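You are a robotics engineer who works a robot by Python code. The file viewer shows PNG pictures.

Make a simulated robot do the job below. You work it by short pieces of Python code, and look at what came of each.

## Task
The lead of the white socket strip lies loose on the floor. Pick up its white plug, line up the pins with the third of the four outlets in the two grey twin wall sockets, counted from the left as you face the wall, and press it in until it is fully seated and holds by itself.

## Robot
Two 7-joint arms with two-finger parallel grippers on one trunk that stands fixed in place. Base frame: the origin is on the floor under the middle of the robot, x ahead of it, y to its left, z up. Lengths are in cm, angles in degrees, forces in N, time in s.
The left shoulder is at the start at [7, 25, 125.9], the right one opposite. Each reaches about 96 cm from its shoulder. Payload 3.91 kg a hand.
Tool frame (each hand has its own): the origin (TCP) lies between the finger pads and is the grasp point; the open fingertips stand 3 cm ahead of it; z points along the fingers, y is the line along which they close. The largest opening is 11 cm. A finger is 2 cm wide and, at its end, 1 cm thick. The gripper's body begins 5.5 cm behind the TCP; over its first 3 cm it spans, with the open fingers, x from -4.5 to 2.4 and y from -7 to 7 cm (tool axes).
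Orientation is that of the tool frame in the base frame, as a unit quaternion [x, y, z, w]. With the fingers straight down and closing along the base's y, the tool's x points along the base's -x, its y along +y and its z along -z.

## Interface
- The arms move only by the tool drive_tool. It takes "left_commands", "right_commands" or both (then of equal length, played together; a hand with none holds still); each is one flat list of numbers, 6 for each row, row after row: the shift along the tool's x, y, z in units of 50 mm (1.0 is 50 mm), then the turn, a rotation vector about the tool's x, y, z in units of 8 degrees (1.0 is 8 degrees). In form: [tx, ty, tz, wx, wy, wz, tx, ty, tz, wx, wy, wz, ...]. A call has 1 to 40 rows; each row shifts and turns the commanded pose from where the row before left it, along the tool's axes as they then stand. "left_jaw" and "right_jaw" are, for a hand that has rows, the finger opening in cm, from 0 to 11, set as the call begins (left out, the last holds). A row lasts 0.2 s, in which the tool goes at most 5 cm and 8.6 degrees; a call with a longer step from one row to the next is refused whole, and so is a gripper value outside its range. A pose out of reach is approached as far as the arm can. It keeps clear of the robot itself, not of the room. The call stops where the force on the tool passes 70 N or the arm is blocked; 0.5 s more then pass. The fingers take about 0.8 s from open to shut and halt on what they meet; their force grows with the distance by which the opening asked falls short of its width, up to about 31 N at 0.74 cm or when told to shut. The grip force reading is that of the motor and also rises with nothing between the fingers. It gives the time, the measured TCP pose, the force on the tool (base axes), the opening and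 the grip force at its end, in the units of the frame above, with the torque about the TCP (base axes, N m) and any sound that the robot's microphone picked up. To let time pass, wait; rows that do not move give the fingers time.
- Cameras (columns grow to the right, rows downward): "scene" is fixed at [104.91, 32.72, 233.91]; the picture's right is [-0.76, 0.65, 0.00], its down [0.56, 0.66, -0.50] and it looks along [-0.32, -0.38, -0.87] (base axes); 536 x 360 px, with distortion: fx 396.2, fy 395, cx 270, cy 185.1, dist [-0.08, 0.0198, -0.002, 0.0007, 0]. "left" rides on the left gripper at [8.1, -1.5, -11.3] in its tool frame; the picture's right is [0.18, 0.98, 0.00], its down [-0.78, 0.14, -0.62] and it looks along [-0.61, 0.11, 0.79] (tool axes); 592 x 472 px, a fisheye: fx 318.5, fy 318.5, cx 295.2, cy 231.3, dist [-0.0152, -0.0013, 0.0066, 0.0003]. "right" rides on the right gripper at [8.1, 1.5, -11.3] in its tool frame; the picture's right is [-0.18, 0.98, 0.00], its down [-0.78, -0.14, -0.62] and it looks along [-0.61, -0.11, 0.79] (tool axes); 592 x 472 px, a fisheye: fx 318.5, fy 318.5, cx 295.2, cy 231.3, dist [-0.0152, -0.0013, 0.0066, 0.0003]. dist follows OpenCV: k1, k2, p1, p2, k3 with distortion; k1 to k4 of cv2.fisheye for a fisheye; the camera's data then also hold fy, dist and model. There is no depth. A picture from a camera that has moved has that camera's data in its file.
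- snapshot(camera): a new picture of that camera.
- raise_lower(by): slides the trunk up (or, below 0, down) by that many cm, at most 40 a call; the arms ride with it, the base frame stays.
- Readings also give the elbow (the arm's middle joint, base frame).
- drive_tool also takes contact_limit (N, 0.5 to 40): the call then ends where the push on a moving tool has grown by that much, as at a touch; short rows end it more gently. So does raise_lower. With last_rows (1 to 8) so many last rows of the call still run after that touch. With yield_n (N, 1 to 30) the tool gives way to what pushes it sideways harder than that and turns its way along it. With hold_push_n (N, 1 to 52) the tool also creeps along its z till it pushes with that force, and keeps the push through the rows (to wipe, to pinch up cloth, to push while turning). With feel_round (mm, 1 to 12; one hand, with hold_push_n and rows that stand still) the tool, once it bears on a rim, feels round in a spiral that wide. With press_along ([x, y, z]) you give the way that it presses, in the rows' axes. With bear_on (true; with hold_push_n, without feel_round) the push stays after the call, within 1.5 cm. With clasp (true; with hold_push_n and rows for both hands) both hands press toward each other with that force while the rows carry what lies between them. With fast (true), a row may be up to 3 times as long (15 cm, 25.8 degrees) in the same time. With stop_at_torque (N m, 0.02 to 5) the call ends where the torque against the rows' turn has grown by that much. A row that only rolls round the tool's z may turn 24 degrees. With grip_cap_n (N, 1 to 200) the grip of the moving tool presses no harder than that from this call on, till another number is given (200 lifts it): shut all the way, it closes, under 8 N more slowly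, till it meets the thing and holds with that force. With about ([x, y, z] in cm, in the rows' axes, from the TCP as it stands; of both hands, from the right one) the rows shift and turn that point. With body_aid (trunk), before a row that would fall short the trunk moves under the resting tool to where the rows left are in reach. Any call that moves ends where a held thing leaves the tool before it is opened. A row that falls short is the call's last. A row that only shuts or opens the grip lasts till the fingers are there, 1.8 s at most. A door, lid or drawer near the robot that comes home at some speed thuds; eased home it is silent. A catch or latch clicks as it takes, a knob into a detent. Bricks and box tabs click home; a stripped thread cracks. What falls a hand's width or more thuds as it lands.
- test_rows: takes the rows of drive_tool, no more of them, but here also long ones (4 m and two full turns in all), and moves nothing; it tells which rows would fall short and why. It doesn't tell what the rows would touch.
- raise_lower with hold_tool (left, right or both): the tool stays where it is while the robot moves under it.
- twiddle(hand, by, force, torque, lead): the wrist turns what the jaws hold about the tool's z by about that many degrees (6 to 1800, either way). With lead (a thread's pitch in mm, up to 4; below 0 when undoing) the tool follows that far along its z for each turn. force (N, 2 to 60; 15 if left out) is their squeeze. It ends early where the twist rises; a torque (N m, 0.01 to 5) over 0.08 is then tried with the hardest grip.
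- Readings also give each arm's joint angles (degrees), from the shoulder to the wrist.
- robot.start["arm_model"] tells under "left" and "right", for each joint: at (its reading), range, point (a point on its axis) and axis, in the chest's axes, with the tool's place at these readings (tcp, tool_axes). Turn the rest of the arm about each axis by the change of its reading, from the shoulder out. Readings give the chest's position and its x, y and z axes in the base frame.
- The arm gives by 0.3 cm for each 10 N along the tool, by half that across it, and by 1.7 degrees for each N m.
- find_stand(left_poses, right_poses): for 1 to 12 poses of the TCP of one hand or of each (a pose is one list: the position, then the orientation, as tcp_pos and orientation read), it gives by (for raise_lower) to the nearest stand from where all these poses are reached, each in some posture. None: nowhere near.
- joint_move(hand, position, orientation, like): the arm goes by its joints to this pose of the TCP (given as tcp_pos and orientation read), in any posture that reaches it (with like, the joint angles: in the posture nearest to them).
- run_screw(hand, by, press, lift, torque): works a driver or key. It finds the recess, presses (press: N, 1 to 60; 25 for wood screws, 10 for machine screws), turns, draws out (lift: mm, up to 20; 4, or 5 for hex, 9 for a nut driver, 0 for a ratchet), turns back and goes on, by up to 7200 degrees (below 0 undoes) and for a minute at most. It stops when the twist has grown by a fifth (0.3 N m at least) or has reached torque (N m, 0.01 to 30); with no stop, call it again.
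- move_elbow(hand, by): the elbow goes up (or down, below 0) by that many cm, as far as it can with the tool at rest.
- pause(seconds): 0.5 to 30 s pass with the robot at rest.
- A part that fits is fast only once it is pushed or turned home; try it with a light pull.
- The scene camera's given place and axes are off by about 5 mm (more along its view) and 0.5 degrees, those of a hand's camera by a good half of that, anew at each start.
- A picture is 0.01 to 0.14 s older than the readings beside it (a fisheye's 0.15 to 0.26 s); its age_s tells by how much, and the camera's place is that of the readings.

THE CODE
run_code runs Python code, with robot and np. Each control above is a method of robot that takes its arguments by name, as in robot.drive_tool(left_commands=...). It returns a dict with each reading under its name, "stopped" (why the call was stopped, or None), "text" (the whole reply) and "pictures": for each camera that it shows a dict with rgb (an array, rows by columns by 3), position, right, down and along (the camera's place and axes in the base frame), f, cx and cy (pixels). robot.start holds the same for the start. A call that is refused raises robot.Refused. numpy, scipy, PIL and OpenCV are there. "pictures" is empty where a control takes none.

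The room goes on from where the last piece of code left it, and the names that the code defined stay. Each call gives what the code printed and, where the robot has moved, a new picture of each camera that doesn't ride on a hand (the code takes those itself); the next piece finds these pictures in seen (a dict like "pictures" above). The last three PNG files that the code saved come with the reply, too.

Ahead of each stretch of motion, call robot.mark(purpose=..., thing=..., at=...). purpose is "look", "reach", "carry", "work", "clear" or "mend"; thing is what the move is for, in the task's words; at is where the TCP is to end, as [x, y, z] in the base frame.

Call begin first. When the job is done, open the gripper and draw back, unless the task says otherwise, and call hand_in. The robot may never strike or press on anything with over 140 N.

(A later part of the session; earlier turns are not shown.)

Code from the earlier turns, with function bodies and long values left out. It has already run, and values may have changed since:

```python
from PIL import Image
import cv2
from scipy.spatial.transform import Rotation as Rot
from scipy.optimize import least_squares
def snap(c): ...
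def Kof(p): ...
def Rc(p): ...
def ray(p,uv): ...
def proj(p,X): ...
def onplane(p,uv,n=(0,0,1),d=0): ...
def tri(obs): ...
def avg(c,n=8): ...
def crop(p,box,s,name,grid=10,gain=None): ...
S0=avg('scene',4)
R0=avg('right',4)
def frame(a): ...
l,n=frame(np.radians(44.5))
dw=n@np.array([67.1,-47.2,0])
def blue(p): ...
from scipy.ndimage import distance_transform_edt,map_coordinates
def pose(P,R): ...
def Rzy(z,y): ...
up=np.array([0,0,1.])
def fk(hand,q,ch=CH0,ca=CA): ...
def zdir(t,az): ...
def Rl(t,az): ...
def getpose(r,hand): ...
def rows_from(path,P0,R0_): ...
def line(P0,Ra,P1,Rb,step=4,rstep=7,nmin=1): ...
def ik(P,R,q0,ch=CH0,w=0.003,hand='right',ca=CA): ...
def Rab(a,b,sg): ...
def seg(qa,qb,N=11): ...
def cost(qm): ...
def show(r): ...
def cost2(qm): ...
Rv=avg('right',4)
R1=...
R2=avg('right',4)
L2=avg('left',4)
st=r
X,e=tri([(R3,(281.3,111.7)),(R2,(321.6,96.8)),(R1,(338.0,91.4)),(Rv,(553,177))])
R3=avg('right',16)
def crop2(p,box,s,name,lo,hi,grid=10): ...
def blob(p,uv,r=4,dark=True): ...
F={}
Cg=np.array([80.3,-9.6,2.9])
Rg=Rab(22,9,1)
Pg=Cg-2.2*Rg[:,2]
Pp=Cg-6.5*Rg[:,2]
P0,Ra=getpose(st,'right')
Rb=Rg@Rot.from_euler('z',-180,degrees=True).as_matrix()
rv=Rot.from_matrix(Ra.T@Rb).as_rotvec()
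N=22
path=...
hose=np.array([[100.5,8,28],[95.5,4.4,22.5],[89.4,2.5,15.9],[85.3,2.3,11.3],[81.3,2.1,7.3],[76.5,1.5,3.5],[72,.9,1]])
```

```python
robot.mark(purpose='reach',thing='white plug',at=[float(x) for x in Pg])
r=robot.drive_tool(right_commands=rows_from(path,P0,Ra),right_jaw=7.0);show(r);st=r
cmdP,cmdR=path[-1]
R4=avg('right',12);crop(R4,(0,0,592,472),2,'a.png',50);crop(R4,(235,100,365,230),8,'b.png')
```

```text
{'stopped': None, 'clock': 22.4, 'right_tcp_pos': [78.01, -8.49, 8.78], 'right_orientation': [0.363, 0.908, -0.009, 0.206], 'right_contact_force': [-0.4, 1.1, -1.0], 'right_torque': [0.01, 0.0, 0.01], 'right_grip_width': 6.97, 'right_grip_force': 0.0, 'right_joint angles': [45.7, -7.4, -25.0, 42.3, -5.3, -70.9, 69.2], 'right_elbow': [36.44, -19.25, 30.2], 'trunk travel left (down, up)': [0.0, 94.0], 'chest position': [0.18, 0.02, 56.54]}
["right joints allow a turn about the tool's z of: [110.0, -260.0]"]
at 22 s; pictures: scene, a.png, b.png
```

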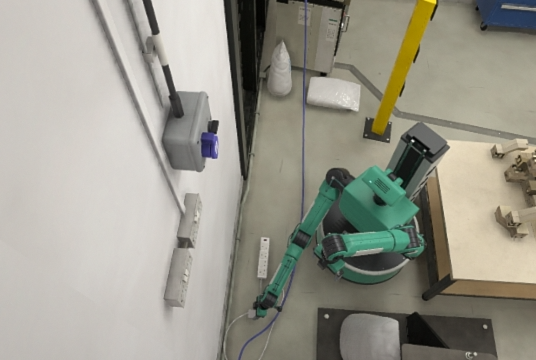

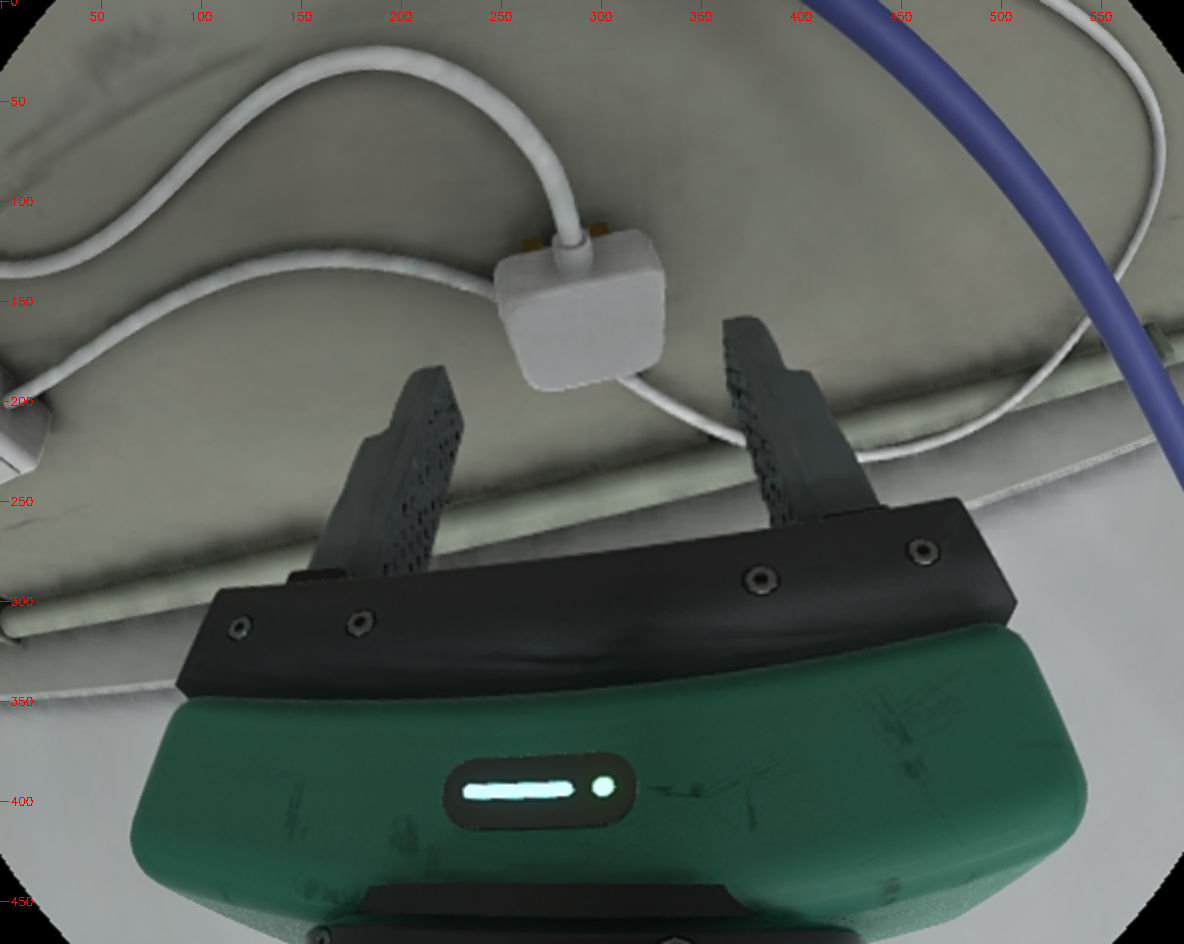

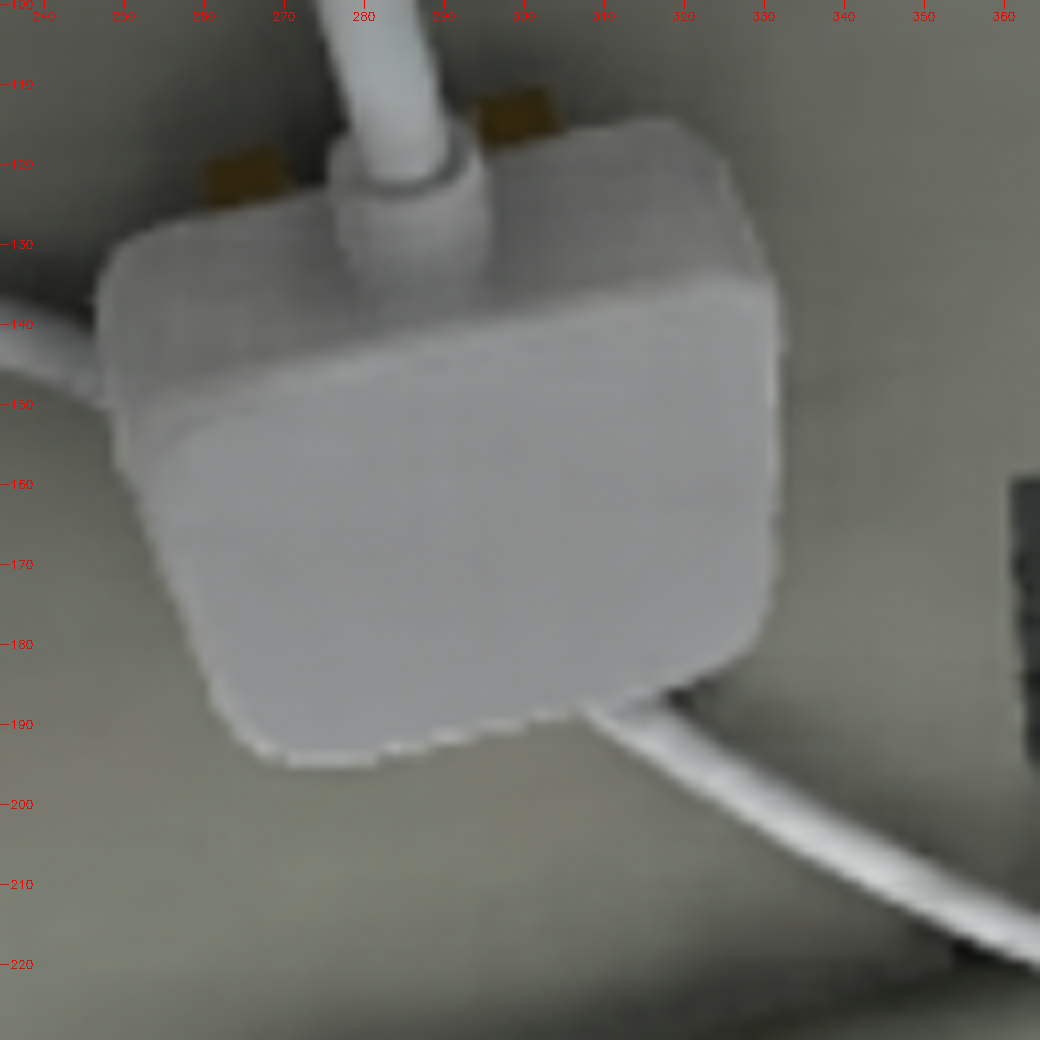

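```python
from scipy.ndimage import gaussian_filter
def edgepts(p,a,b,sign=0,N=8,w=2.5,sig=.7,ch=None):
    g=p['rgb'].astype(float);g=g.mean(2) if ch is None else g@np.array(ch);g=gaussian_filter(g,sig)
    a=np.array(a,float);b=np.array(b,float);d=(b-a)/np.linalg.norm(b-a);nn=np.array([-d[1],d[0]]);out=[]
    ts=np.arange(-w,w+.01,.1)
    for s in np.linspace(0,1,N):
        c=a+(b-a)*s;v=0
        for o in (-1,0,1):
            q=c+o*d+ts[:,None]*nn;v=v+map_coordinates(g,[q[:,1],q[:,0]],order=3)
        gr=np.abs(np.gradient(v));out.append(c+ts[gr.argmax()]*nn)
    return np.array(out)
# plug frame: X = side (+l), Y = toward the lead, Z = along pins negative (up, out of the back); origin back-face centre
E4={'bL':edgepts(R4,(251.5,162),(260.5,184)),'bR':edgepts(R4,(331.9,144),(331,170)),'bT':edgepts(R4,(282,194.5),(304,189.3)),
    'bB':edgepts(R4,(264,150),(318,135.2)),'fB':np.r_[edgepts(R4,(256,127),(273,122.8),N=4),edgepts(R4,(298,117.6),(313,114.6),N=4)]}
E3={'bR':edgepts(R3,(254,102),(257.8,129)),'bL':edgepts(R3,(303.5,97),(309,126),w=1.5),'bT':edgepts(R3,(265,88.2),(289,84.5)),
    'bB':np.r_[edgepts(R3,(268,139.5),(279,138.2),N=4),edgepts(R3,(296,136.2),(302,135.5),N=3)],'fL':edgepts(R3,(309.3,101),(313,120),w=1.5)}
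E2={'bR':edgepts(R2,(308.5,92),(310,105),N=4),'bT':edgepts(R2,(314,85),(324,83.7),N=4),'bB':np.r_[edgepts(R2,(314,110.3),(319,109.8),N=2),edgepts(R2,(329,108.7),(332,108.4),N=2)]}
pin4=[edgepts(R4,(262,119.7),(267,118.3),N=3,ch=[0,0,1]).mean(0),edgepts(R4,(296,112),(300.5,111),N=3,ch=[0,0,1]).mean(0)];print(pin4)
def cal(p,m):
    q=dict(p);R=Rc(p);U,_,Vt=np.linalg.svd(R);R=U@Vt;q['position']=p['position']+R@m[:3];R=R@Rot.from_rotvec(np.radians(m[3:6])).as_matrix()
    q['right'],q['down'],q['along']=R.T;return q
def intool(p,r):
    P,R=getpose(r,'right');q=dict(p);q['position']=R.T@(p['position']-P)
    for k in ('right','down','along'): q[k]=R.T@p[k]
    return q
CT=intool(R4,st);print(CT['position'],Rc(CT))
def lineres(p,pts,A,B):
    nn=np.cross(A-p['position'],B-p['position']);nn/=np.linalg.norm(nn);return np.atleast_2d(ray(p,pts))@nn*318.5
def pluglines(sh):
    wb,wt,h,t,d,yp=sh[:6]
    return {'bL':[(-wb/2,h/2,0),(-wt/2,-h/2,0)],'bR':[(wb/2,h/2,0),(wt/2,-h/2,0)],'bT':[(-2,-h/2,0),(2,-h/2,0)],'bB':[(-2,h/2,0),(2,h/2,0)],
            'fB':[(-2,h/2+d,-t),(2,h/2+d,-t)],'fL':[(-wb/2-d,h/2,-t),(-wt/2-d,-h/2,-t)],'fR':[(wb/2+d,h/2,-t),(wt/2+d,-h/2,-t)]}
fing=[((1,-5.5),(187,189)),((-1,-5.5),(198.5,217.5)),((1,5.5),(399.5,154.7)),((-1,5.5),(399.5,186.7)),((1,-3.485),(221.5,182.5)),((1,3.485),(360.9,159.2))]
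F.pop('bolt2',None);Fk=list(F);X0=[tri(F[k])[0] for k in Fk]
Rpl0=np.c_[l,n,up]
def resid(x):
    m=x[:6];C=x[6:9];Rp=Rpl0@Rot.from_rotvec(np.radians(x[9:12])).as_matrix();sh=x[12:18];fw,fo,fz=x[18:21];out=[m[:3]/.3,m[3:]/.3,[(fz-3)/.05]]
    Ls=pluglines(sh)
    for p,E,w in [(R4,E4,1/.6),(R3,E3,1/.6),(R2,E2,1/1.)]:
        q=cal(p,m)
        for k,pts in E.items(): out.append(w*lineres(q,pts,C+Rp@Ls[k][0],C+Rp@Ls[k][1]))
    q=cal(R4,m)
    for sx,uv in zip((-1,1),pin4):
        Xp=C+Rp@[sx*x[22]/2,sh[5]+.2,-sh[3]-x[21]];out.append((proj(q,Xp)-uv)/.4);out.append([Xp[2]/.1])
    out.append([(x[21]-1.77)/.2,(x[22]-2.22)/.05])
    q=cal(CT,m)
    for (fx,fy),uv in fing: out.append((proj(q,[fx*fw,fy+np.sign(fy)*fo,fz])-uv)/.7)
    for i,k in enumerate(Fk):
        for p,uv in F[k]: out.append((proj(cal(p,m),x[23+3*i:26+3*i])-uv)/.6)
    return np.concatenate(out)
x0=np.r_[np.zeros(6),80.3,-9.6,3.8,0,0,0,4.6,4.3,4.4,2,.1,1.1,1,.15,3,1.77,2.22,np.ravel(X0)]
s=least_squares(resid,x0,loss='soft_l1');x=s.x;sd=np.sqrt(np.diag(np.linalg.inv(s.jac.T@s.jac)))
for nm,sl in [('mount',slice(0,6)),('C',slice(6,9)),('rot',slice(9,12)),('shape',slice(12,18)),('finger',slice(18,21)),('pin',slice(21,23))]: print(nm,x[sl],sd[sl])
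print(np.sqrt((s.fun**2).mean()),x[23:].reshape(-1,3));print(s.fun.round(1))
xfit=x.copy()
```

```text
[array([264.41 , 118.679]), array([298.163, 111.11 ])]
[  8.206   1.389 -11.327] [[-0.179 -0.776 -0.604]
 [ 0.984 -0.141 -0.11 ]
 [ 0.001 -0.614  0.789]]
mount [ 0.07   0.098 -0.123 -0.085  0.086  0.015] [0.037 0.047 0.19  0.074 0.091 0.15 ]
C [80.167 -9.644  3.723] [0.045 0.024 0.073]
rot [-0.454 -0.276  0.457] [0.493 0.424 0.46 ]
shape [4.76  4.348 4.501 1.768 0.063 1.092] [0.08  0.078 0.047 0.074 0.038 0.129]
finger [0.974 0.194 3.004] [0.024 0.105 0.049]
pin [1.92  2.227] [0.143 0.034]
0.8408286645856005 [[ 60.899 -25.739   3.899]
 [ 60.024 -23.411   3.82 ]
 [ 58.464 -24.954   3.793]
 [ 44.871 -39.967   3.049]
 [ 48.174  19.146   1.815]
 [137.055 101.05   -0.063]]
[ 0.2  0.3 -0.4 -0.3  0.3  0.   0.1 -0.3  0.3  0.2  0.3  0.1  0.1  0.4  0.4 -0.1 -0.1 -0.4 -0.8 -1.1 -0.9  0.2 -0.8  0.  -0.1 -0.   0.1 -0.1  0.2 -0.3  0.1
  0.4 -0.   0.1 -1.2  0.2  0.8 -1.7  0.4  0.   0.2  0.7 -0.1  0.2 -0.1 -0.4 -0.2  1.1  1.3  0.9  1.3  1.2  1.4  0.8  1.5 -0.7 -0.1 -0.3  0.2 -0.2 -0.  -0.1
 -0.4  0.  -0.3 -0.2 -0.2  0.4  0.   0.2  0.   0.   0.1  0.1 -0.3  0.1 -0.  -0.5  0.1 -0.   0.3  0.  -0.1  0.2  0.1 -0.4 -1.  -0.4 -0.6 -0.7 -0.1  0.1  0.1
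  0.2  0.2  0.3  0.2  0.2 -0.3 -0.1  0.2 -0.4  0.2  0.3  0.8  0.1  3.4 -0.2  3.6 -0.2  2.9  0.2  3.1  0.5  2.8 -0.6  3.9  0.4 -0.2  0.3  0.5 -0.2 -0.3 -0.8
 -0.2  0.3  0.3 -0.2  0.  -1.  -0.3  0.3  0.9 -0.3 -0.5 -0.9 -0.5  0.3  1.5 -0.4  0.2  0.5  0.4 -0.2  0.9  0.1 -1.4 -0.  -0.4  1.6  0.7  1.   0.5  0.5]
at 22 s; pictures: none, as the robot has not moved
```

```python
M=xfit[:6];SH=xfit[12:18];Cb=xfit[6:9];Rpl=Rpl0@Rot.from_rotvec(np.radians([0,0,xfit[11]])).as_matrix()
Rg=Rot.from_euler('z',0.4,degrees=True).as_matrix()@Rab(22,6.5,1)
# keep the closing axis square to the plug seen from above
y=Rpl[:,0]+up*(-(Rpl[:,0]@Rg[:,2])/Rg[2,2]);Rg=Rzy(Rg[:,2],y)
mid=np.array([Cb[0],Cb[1],3.15]);tip=mid+Rg[:,2]*(2.66-3.15)/Rg[2,2];Pg=tip-3*Rg[:,2]
print(Pg,Rg,np.linalg.norm(Pg-19*Rg[:,2]-[6.85,-24.9,56.6]))
for fx in (1,-1):
    for fy in (2.25,-2.25): print(Rpl.T@(tip+Rg@[fx,fy,0]-Cb))
P0,Ra=getpose(st,'right')
rows=rows_from(line(P0,Ra,Pg,Rg,.8),P0,Ra);t=robot.test_rows(right_commands=rows)['text'];print(t)
if t.startswith('every'):
    robot.mark(purpose='reach',thing='white plug',at=[float(x) for x in Pg])
    r=robot.drive_tool(right_commands=rows,right_jaw=6.2);show(r);st=r
    R5=avg('right',10);st5=r;crop(R5,(190,110,400,290),5,'a.png')
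```

```text
[79.334 -9.176  5.426] [[-0.626  0.703  0.337]
 [ 0.686  0.702 -0.19 ]
 [-0.37   0.113 -0.922]] 76.62894806935665
[ 2.333  0.73  -1.179]
[-2.138  0.73  -1.687]
[ 2.249 -1.126 -0.439]
[-2.222 -1.126 -0.946]
every row is in reach
{'stopped': None, 'clock': 23.8, 'right_tcp_pos': [79.47, -9.22, 5.36], 'right_orientation': [0.387, 0.901, -0.019, 0.197], 'right_contact_force': [0.0, 0.2, 2.0], 'right_torque': [0.0, -0.03, -0.01], 'right_grip_width': 6.19, 'right_grip_force': 0.2, 'right_joint angles': [52.6, -10.3, -24.0, 23.2, -5.9, -61.3, 73.0], 'right_elbow': [39.33, -17.0, 34.31], 'trunk travel left (down, up)': [0.0, 94.0], 'chest position': [0.19, 0.02, 56.54]}
["right joints allow a turn about the tool's z of: [100.0, -250.0]"]
at 24 s; pictures: scene, a.png
```

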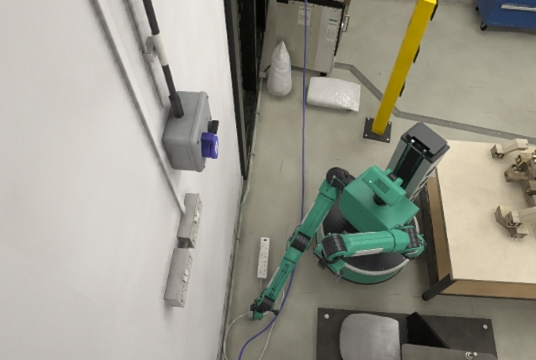

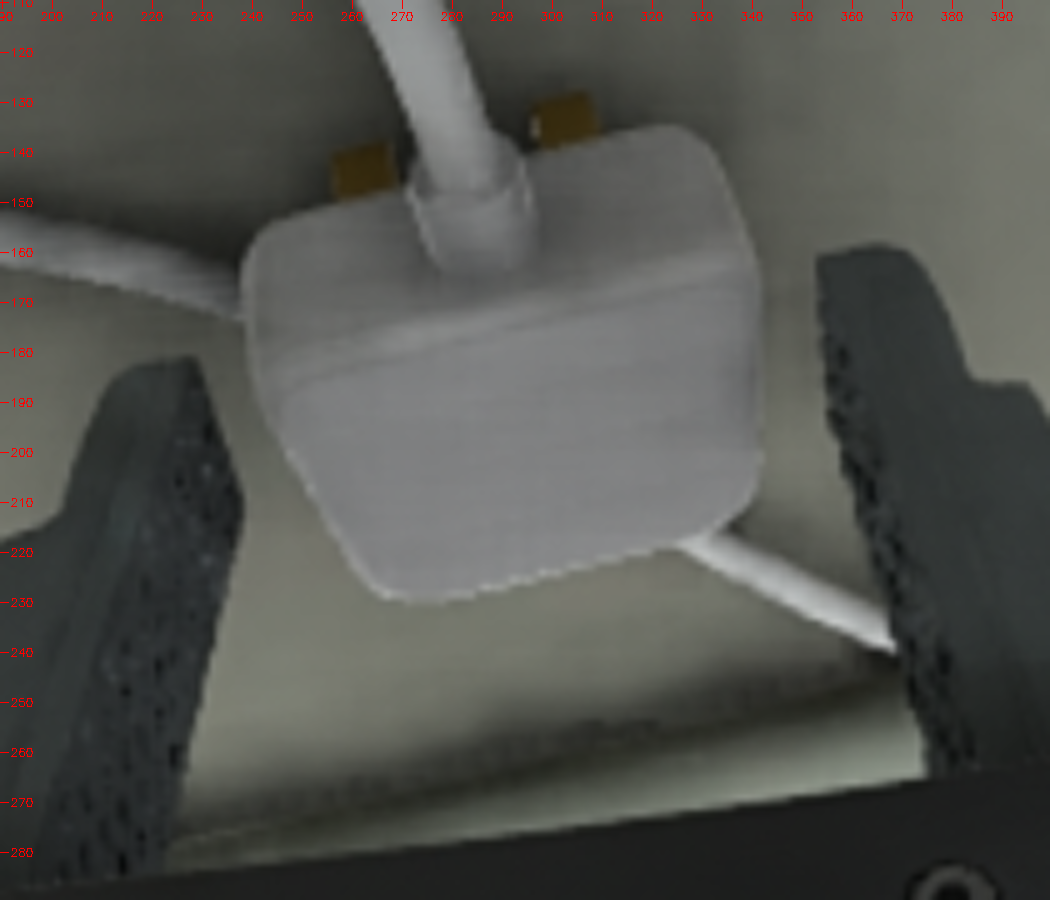

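```python
def overlay(p,box,s,name,segs=[],pts=[],gain=None):
    im=crop(p,box,s,name,gain=gain)
    f=lambda X:tuple(((proj(p,X)-box[:2]+.5)*s).round().astype(int))
    for a,b in segs:
        a=np.array(a);b=np.array(b)
        for t in range(4): cv2.line(im,f(a+(b-a)*t/4),f(a+(b-a)*(t+1)/4),(0,255,0),1)
    for X in pts: cv2.circle(im,f(X),3,(255,0,0),1)
    Image.fromarray(im).save(name)
PL=xfit[21]
def plugsegs(C,R): return [(C+R@a,C+R@b) for a,b in pluglines(SH).values()]+[(C+R@[sx-.32,SH[5]+.2,-SH[3]-PL],C+R@[sx+.32,SH[5]+.2,-SH[3]-PL]) for sx in (-1.11,1.11)]
overlay(cal(R5,M),(190,110,400,290),5,'b.png',plugsegs(Cb,Rpl))
r=robot.drive_tool(right_commands=[0.]*6,right_jaw=0);show(r);st=r
R6=avg('right',10);st6=r;overlay(cal(R6,M),(190,110,400,290),5,'a.png',plugsegs(Cb,Rpl))
```

```text
{'stopped': None, 'clock': 25.1, 'right_tcp_pos': [79.48, -9.19, 5.37], 'right_orientation': [0.387, 0.901, -0.02, 0.197], 'right_contact_force': [0.2, 0.5, 1.7], 'right_torque': [-0.03, -0.07, 0.01], 'right_grip_width': 4.7, 'right_grip_force': 31.3, 'right_joint angles': [52.8, -10.4, -24.0, 22.8, -6.0, -61.2, 73.1], 'right_elbow': [39.32, -17.03, 34.65], 'trunk travel left (down, up)': [0.0, 94.0], 'chest position': [0.18, 0.02, 56.54]}
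["right joints allow a turn about the tool's z of: [100.0, -250.0]"]
at 25 s; pictures: scene, b.png, a.png
```

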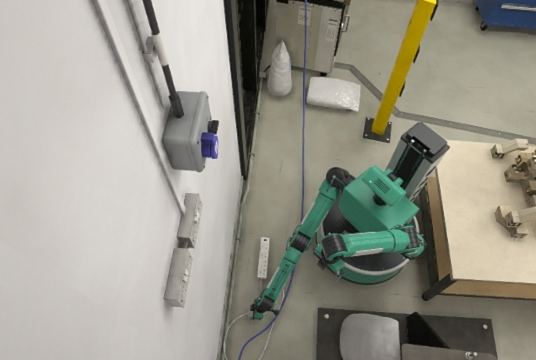

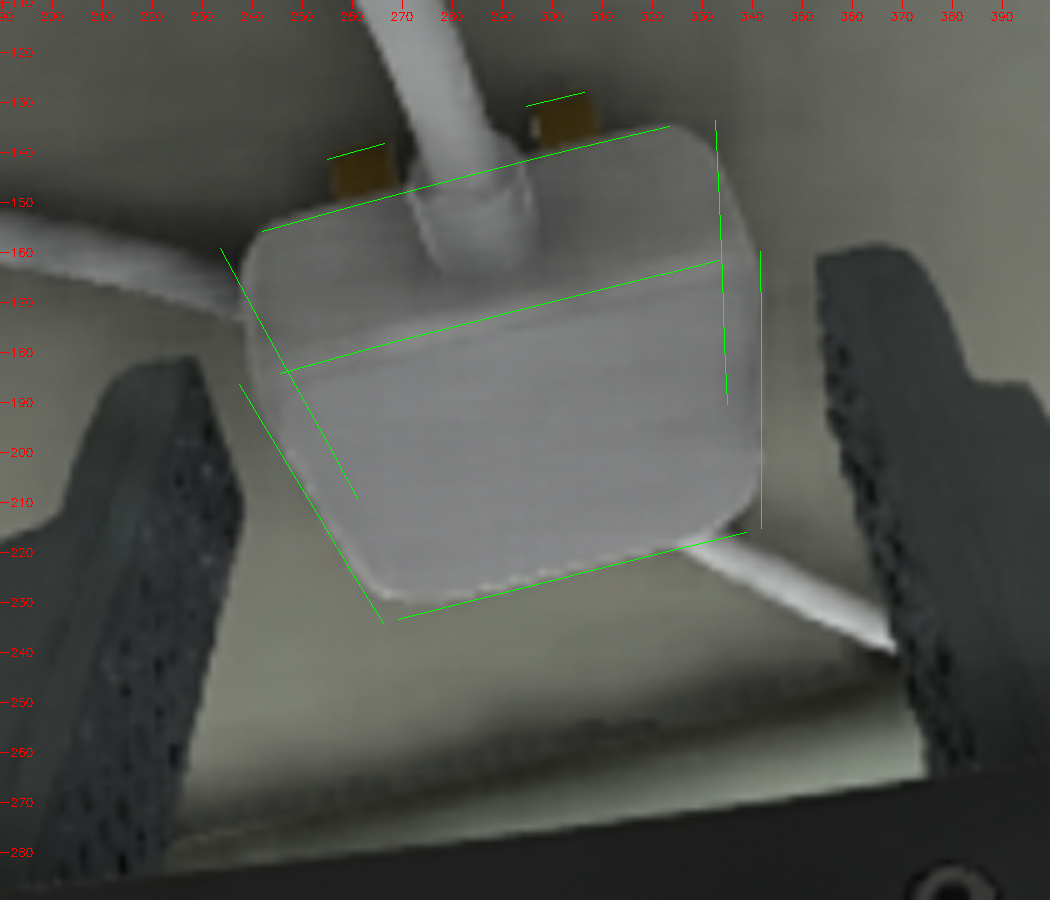

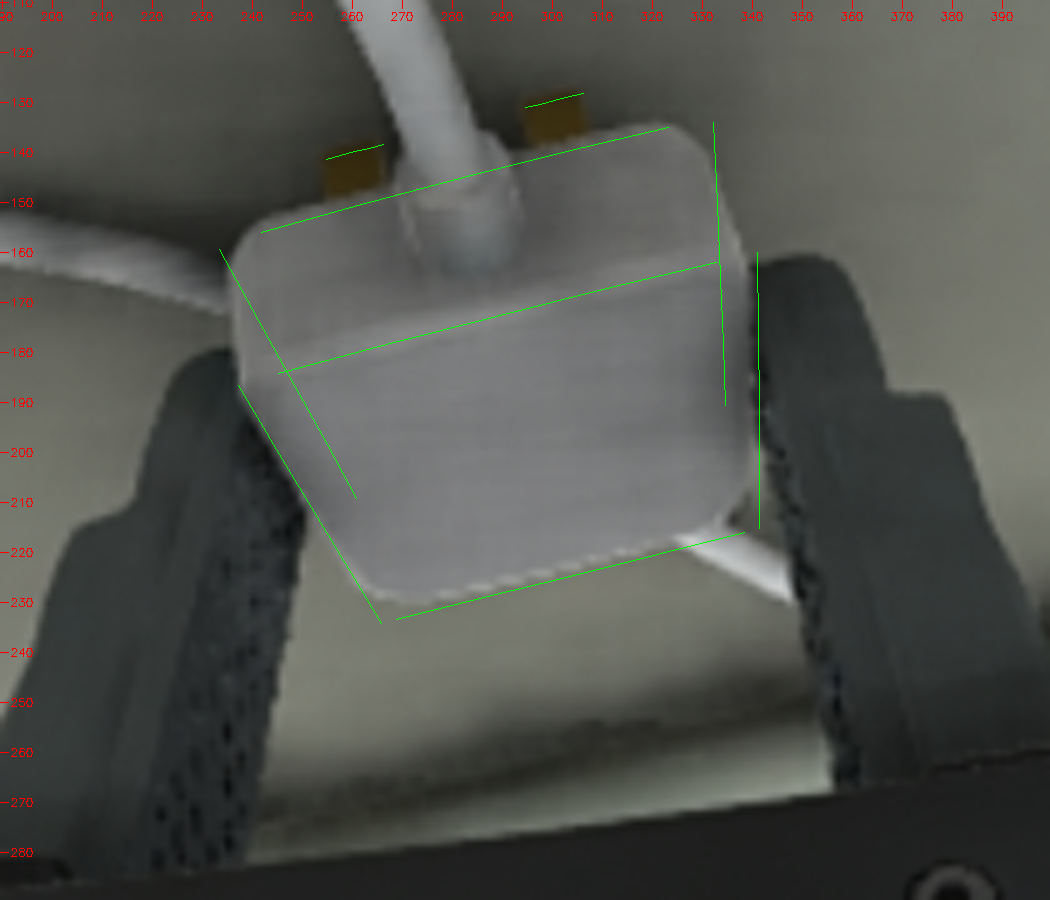

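```python
tr=np.array([(650,222),(657,260),(680,282),(710,288),(760,272),(820,254),(860,268),(877,300),(865,340),(830,360),(790,361),(700,342),(600,321),(500,312),(430,293),(380,256),(357,195),(375,125),(430,85),(500,75),(570,90),(620,122),(680,190),(730,218),(780,224),(860,216),(893,218)])/2
T=onplane(cal(R2,M),tr,d=.5);print('lead length',np.linalg.norm(np.diff(T,axis=0),axis=1).sum(),T[-1])
print('E3',onplane(L2,(51,445),n,dw+4),'screw',tri([(L2,(67.5,449.5)),(S0,(193,240))]),tri([(L2,(98,464)),(S0,(189.3,256))]))
Pq,Rq=getpose(st6,'right');Ct=Rq.T@(Cb-Pq)+[0,-.1,0];Rt=Rq.T@Rpl
Rsock=np.c_[l,-up,n]
Eh=onplane(L2,(51,445),n,dw+4);Oc=Eh-1.11*up
def tcp_for(O,Rs,gap):  # gap: plug face to plate
    R=Rs@Rt.T;return O+Rs[:,2]*(gap+SH[3])-R@Ct,R
Pf,Rf=tcp_for(Oc,Rsock,0);print(Pf,Pf-19*Rf[:,2],np.linalg.norm((Pf-19*Rf[:,2]-[7,-25,118])))
Pa,Rf=tcp_for(Oc,Rsock,10);Pa1=Pa-[0,0,61.5];print(Pa1)
P0,Ra=getpose(st,'right');rv=Rot.from_matrix(Ra.T@Rf).as_rotvec()
N=24;ss=np.arange(1,N+1)/N;sm=lambda s:s*s*(3-2*s)
path=[]
for s in ss:
    u=sm(s);w=sm(np.clip((u-.08)/.92,0,1))*.3+.7*np.clip((u-.08)/.92,0,1)
    path.append((P0+(Pa1-P0)*[w,w,u],Ra@Rot.from_rotvec(rv*w).as_matrix()))
rows=rows_from(path,P0,Ra);A=np.array(rows).reshape(-1,6);print(np.linalg.norm(A[:,:3],axis=1).max(),np.linalg.norm(A[:,3:],axis=1).max())
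print(robot.test_rows(right_commands=rows_from(path+line(Pa1,Rf,Pf-[0,0,61.5]-2*n,Rf,2),P0,Ra))['text'])
for Pq,Rq in path[::2]:
    h=(hose-Pq)@Rq;d=np.maximum(np.maximum([-4.5,-8.5,-14]-h,h-[3,8.5,-5.5]),0);print(Pq.round(0),np.linalg.norm(d,axis=1).min().round(1),np.linalg.norm(h-[8.1,1.5,-11.3],axis=1).min().round(1))
```

```text
lead length 154.29684084006868 [ 61.861 -22.752   0.5  ]
E3 [ 92.683 -16.451 127.707] screw (array([ 94.119, -14.468, 127.267]), [array([ 0.162, -0.007]), array([-0.009, -0.059])]) (array([ 97.783, -10.942, 127.538]), [array([-0.351, -0.006]), array([0.069, 0.209])])
[ 90.235 -14.053 125.791] [ 76.512  -2.988 118.704] 72.91697255954435
[83.226 -6.921 64.291]
0.7379693575561713 0.8762290068477276
every row is in reach
[79. -9.  6.] 4.0 11.1
[79. -9.  8.] 4.6 12.9
[80. -9. 12.] 6.9 15.5
[80. -9. 17.] 9.8 18.3
[80. -9. 24.] 13.6 21.1
[81. -8. 31.] 17.2 23.4
[81. -8. 39.] 20.7 25.6
[82. -8. 46.] 24.2 27.4
[82. -7. 52.] 27.4 29.1
[83. -7. 58.] 30.7 31.3
[83. -7. 62.] 33.5 33.1
[83. -7. 64.] 34.9 34.1
at 25 s; pictures: scene
```

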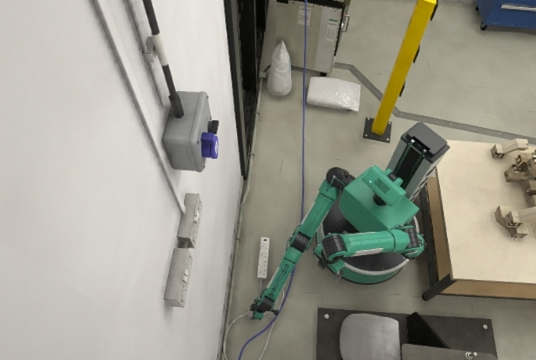

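```python
robot.mark(purpose='carry',thing='white plug',at=[float(x) for x in Pa])
r=robot.drive_tool(right_commands=rows);show(r);st=r
R7=avg('right',6);L7=avg('left',6);st7=r;crop(R7,(0,0,592,472),2,'a.png',50);crop(L7,(0,0,592,472),2,'b.png',50)
```

```text
{'stopped': None, 'clock': 30.3, 'right_tcp_pos': [83.29, -7.11, 64.34], 'right_orientation': [0.189, 0.53, -0.273, 0.78], 'right_contact_force': [-0.5, 0.0, -1.3], 'right_torque': [0.03, 0.04, 0.04], 'right_grip_width': 4.7, 'right_grip_force': 30.9, 'right_joint angles': [73.9, -1.4, -56.1, 60.1, -53.2, -82.9, 72.4], 'right_elbow': [45.54, -22.31, 46.27], 'trunk travel left (down, up)': [0.0, 94.0], 'chest position': [0.25, -0.03, 56.36]}
["right joints allow a turn about the tool's z of: [100.0, -290.0]"]
at 30 s; pictures: scene, a.png, b.png
```

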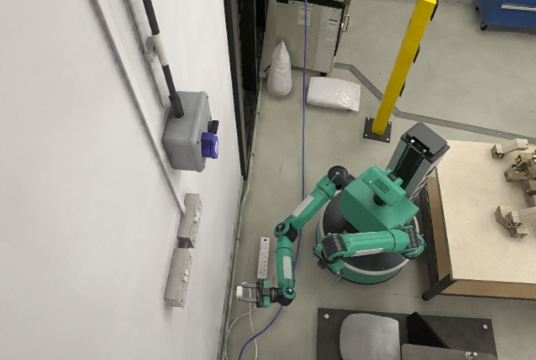

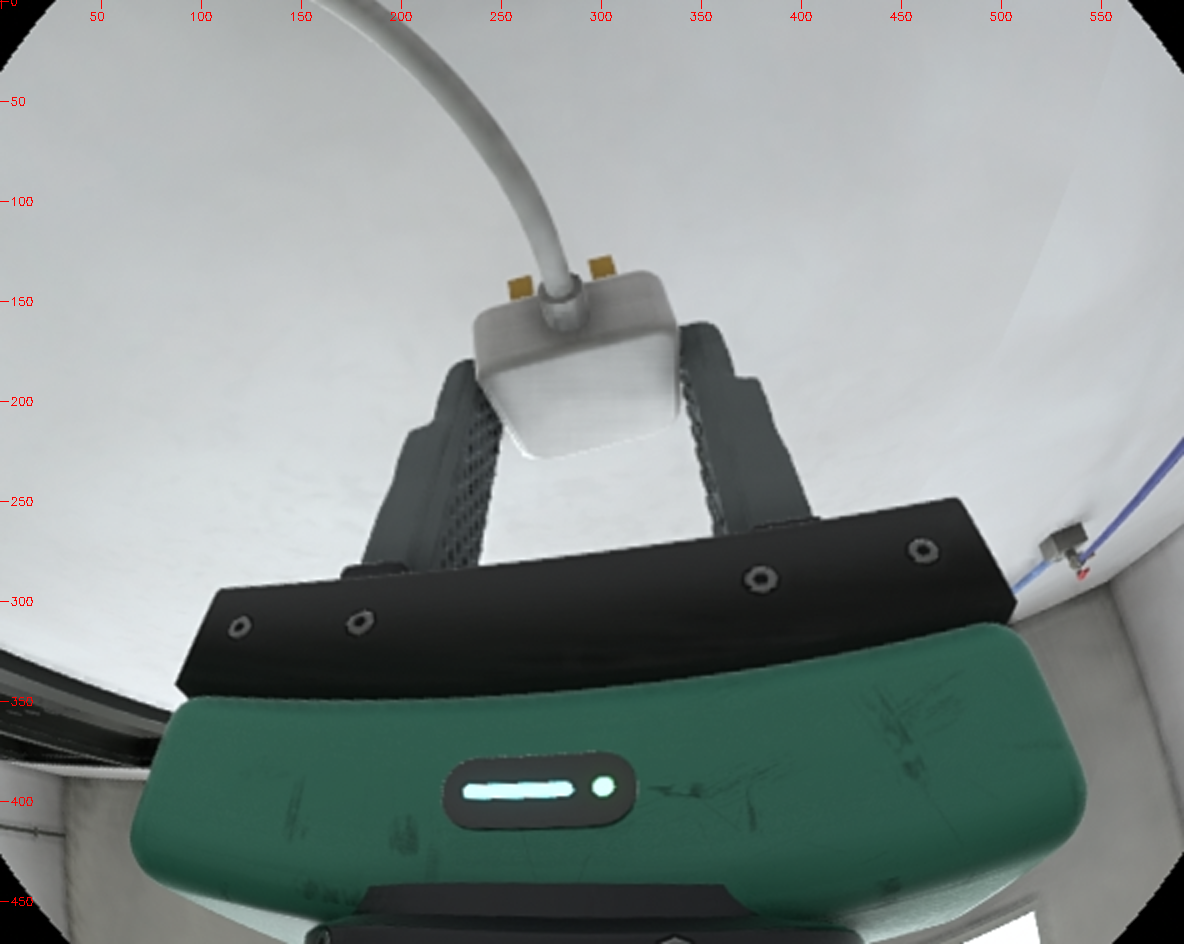

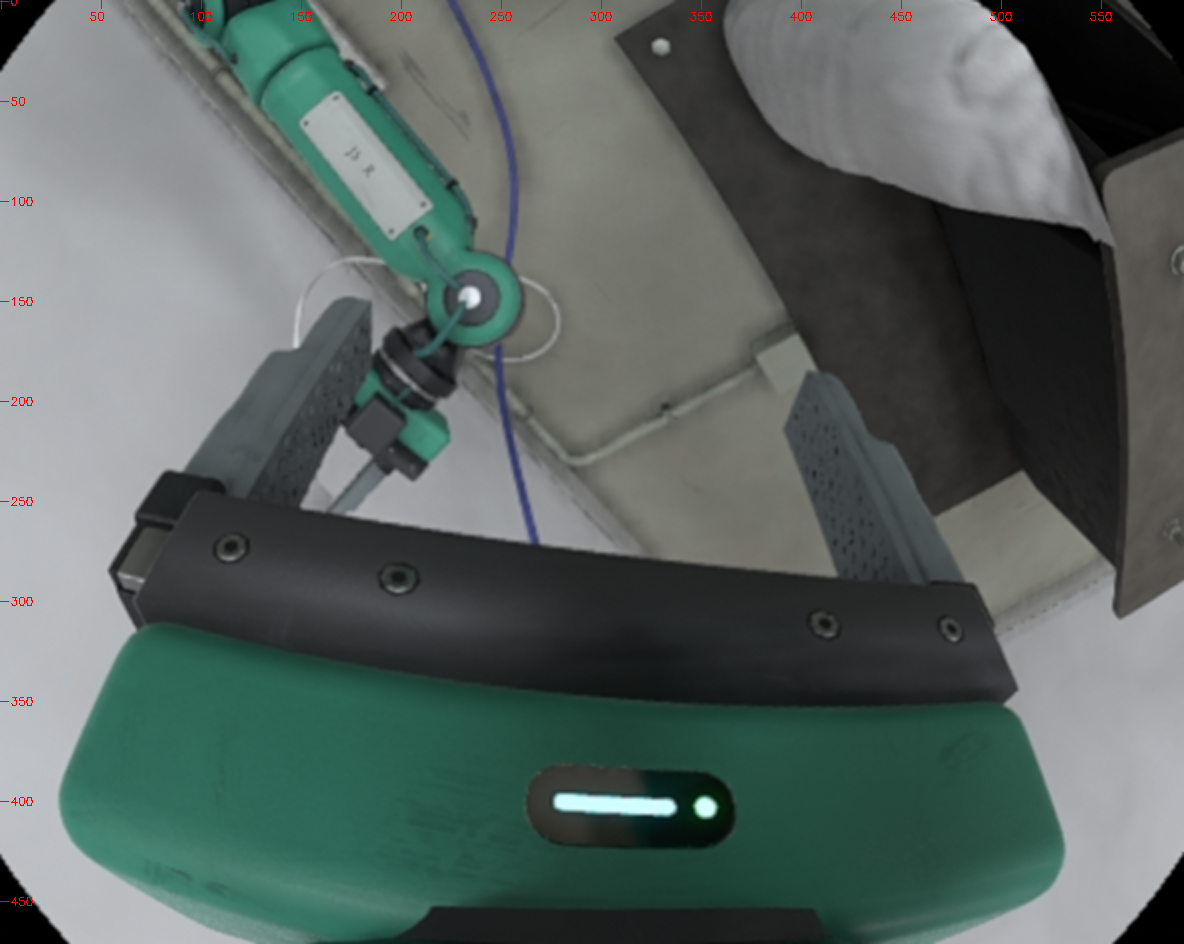

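```python
r=robot.raise_lower(by=40);show(r);st=r
R8=avg('right',8);L8=avg('left',6);S8=avg('scene',4);st8=r;crop(R8,(0,0,592,472),2,'a.png',50);crop(L8,(0,0,592,472),2,'b.png',50);crop(S8,(150,180,330,360),5,'c.png',20)
```

```text
{'stopped': None, 'clock': 35.3, 'right_tcp_pos': [83.22, -7.21, 104.25], 'right_orientation': [0.189, 0.531, -0.273, 0.78], 'right_contact_force': [0.1, -0.1, -1.3], 'right_torque': [0.06, 0.04, 0.01], 'right_grip_width': 4.7, 'right_grip_force': 31.0, 'right_joint angles': [73.8, -1.1, -56.6, 60.6, -52.8, -83.3, 72.5], 'right_elbow': [45.61, -22.35, 86.59], 'trunk travel left (down, up)': [-40.0, 54.0], 'chest position': [0.44, 0.05, 96.51]}
[]
at 36 s; pictures: scene, a.png, b.png, c.png
```

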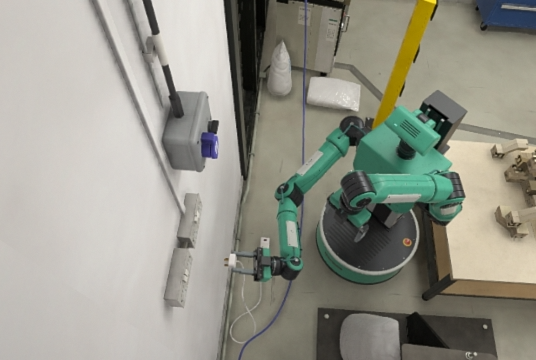

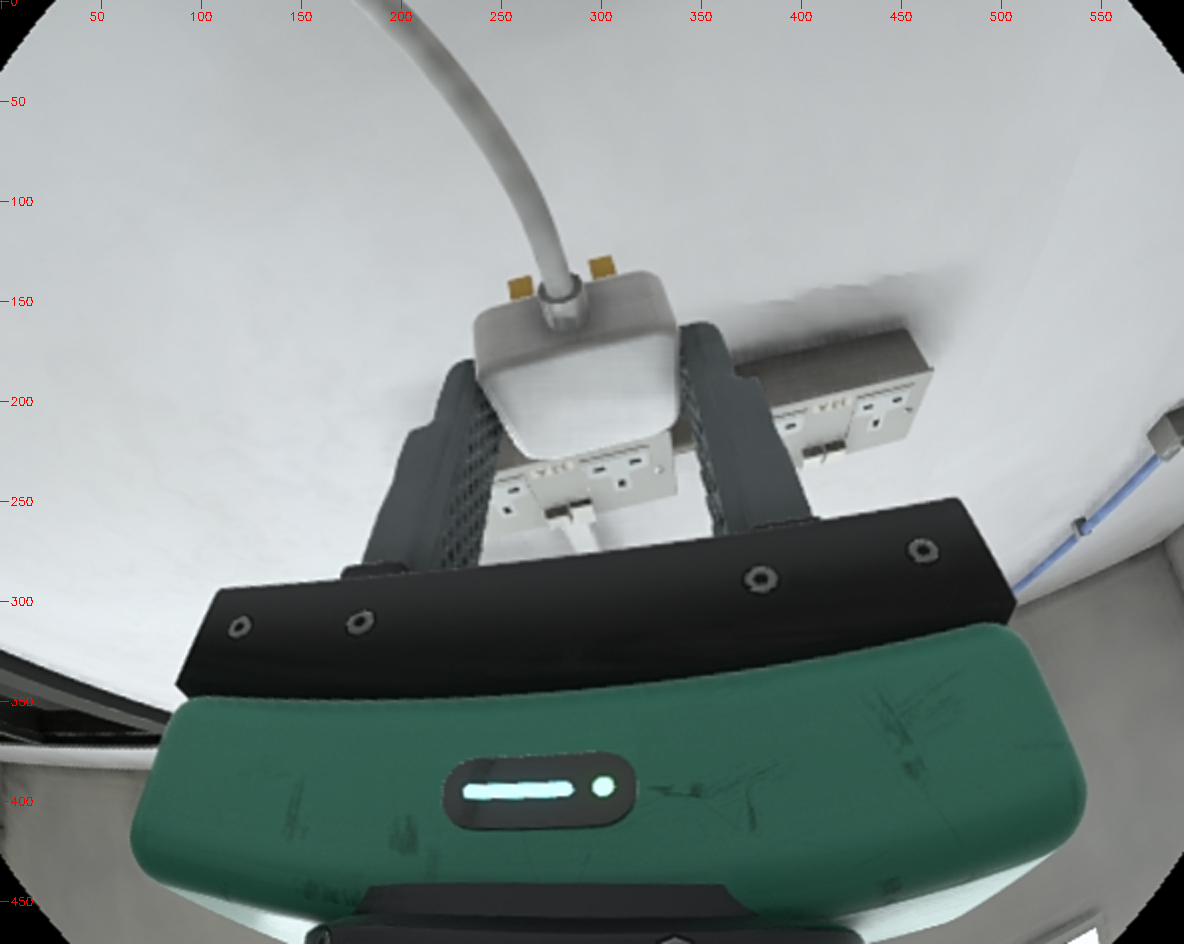

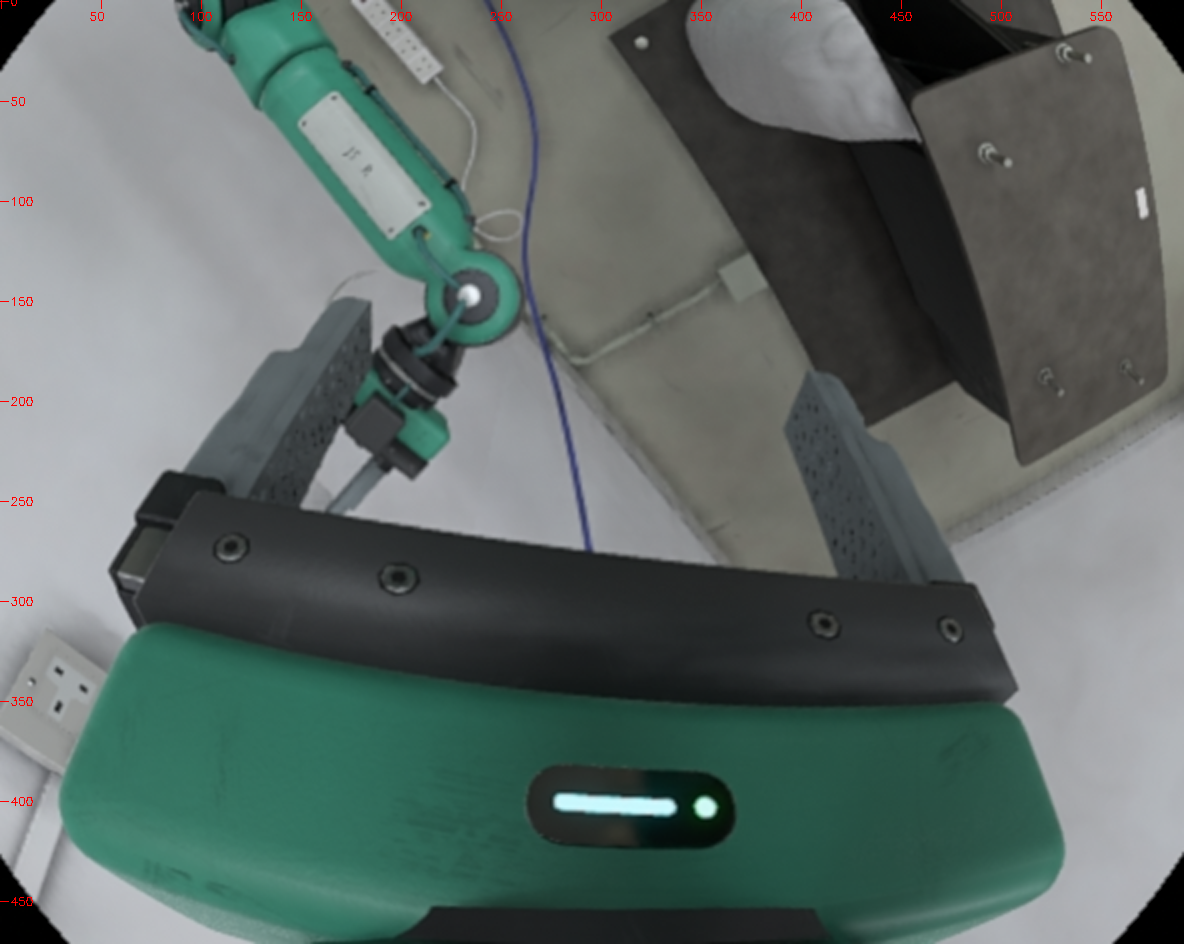

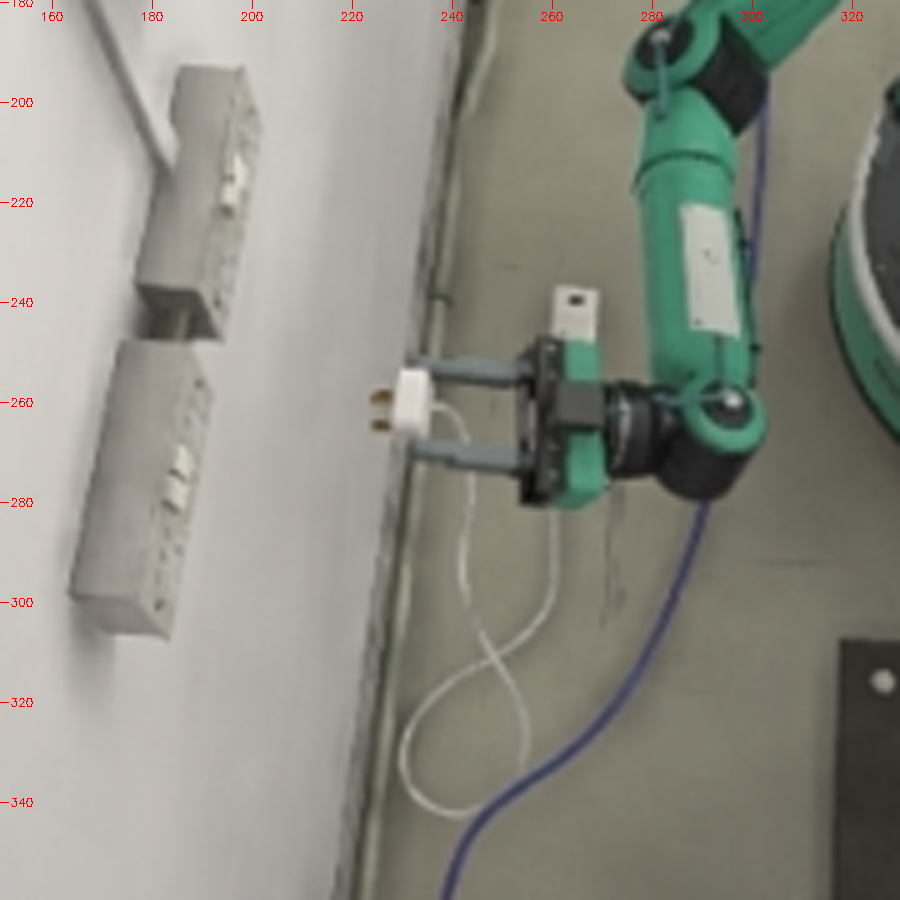

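```python
print(onplane(cal(R8,M),[(311,241),(299.5,234.5),(317.5,230.5)],n,dw+4))
r=robot.raise_lower(by=21.3);show(r);st=r
R9=avg('right',10);L9=avg('left',6);S9=avg('scene',4);st9=r;crop(R9,(0,0,592,472),2,'a.png',50);crop(R8,(230,150,480,290),5,'b.png',10);crop(S9,(150,180,330,360),5,'c.png',20)
```

```text
[[ 92.75  -16.386 130.868]
 [ 91.873 -17.247 128.423]
 [ 93.592 -15.558 128.544]]
{'stopped': None, 'clock': 38.8, 'right_tcp_pos': [83.41, -7.03, 125.47], 'right_orientation': [0.189, 0.531, -0.273, 0.779], 'right_contact_force': [-0.4, -0.1, -1.1], 'right_torque': [0.07, -0.02, -0.01], 'right_grip_width': 4.7, 'right_grip_force': 30.5, 'right_joint angles': [74.0, -1.1, -56.8, 60.6, -52.6, -83.5, 72.5], 'right_elbow': [45.65, -22.25, 107.82], 'trunk travel left (down, up)': [-61.3, 32.7], 'chest position': [0.56, 0.13, 117.82]}
[]
at 41 s; pictures: scene, a.png, b.png, c.png
```

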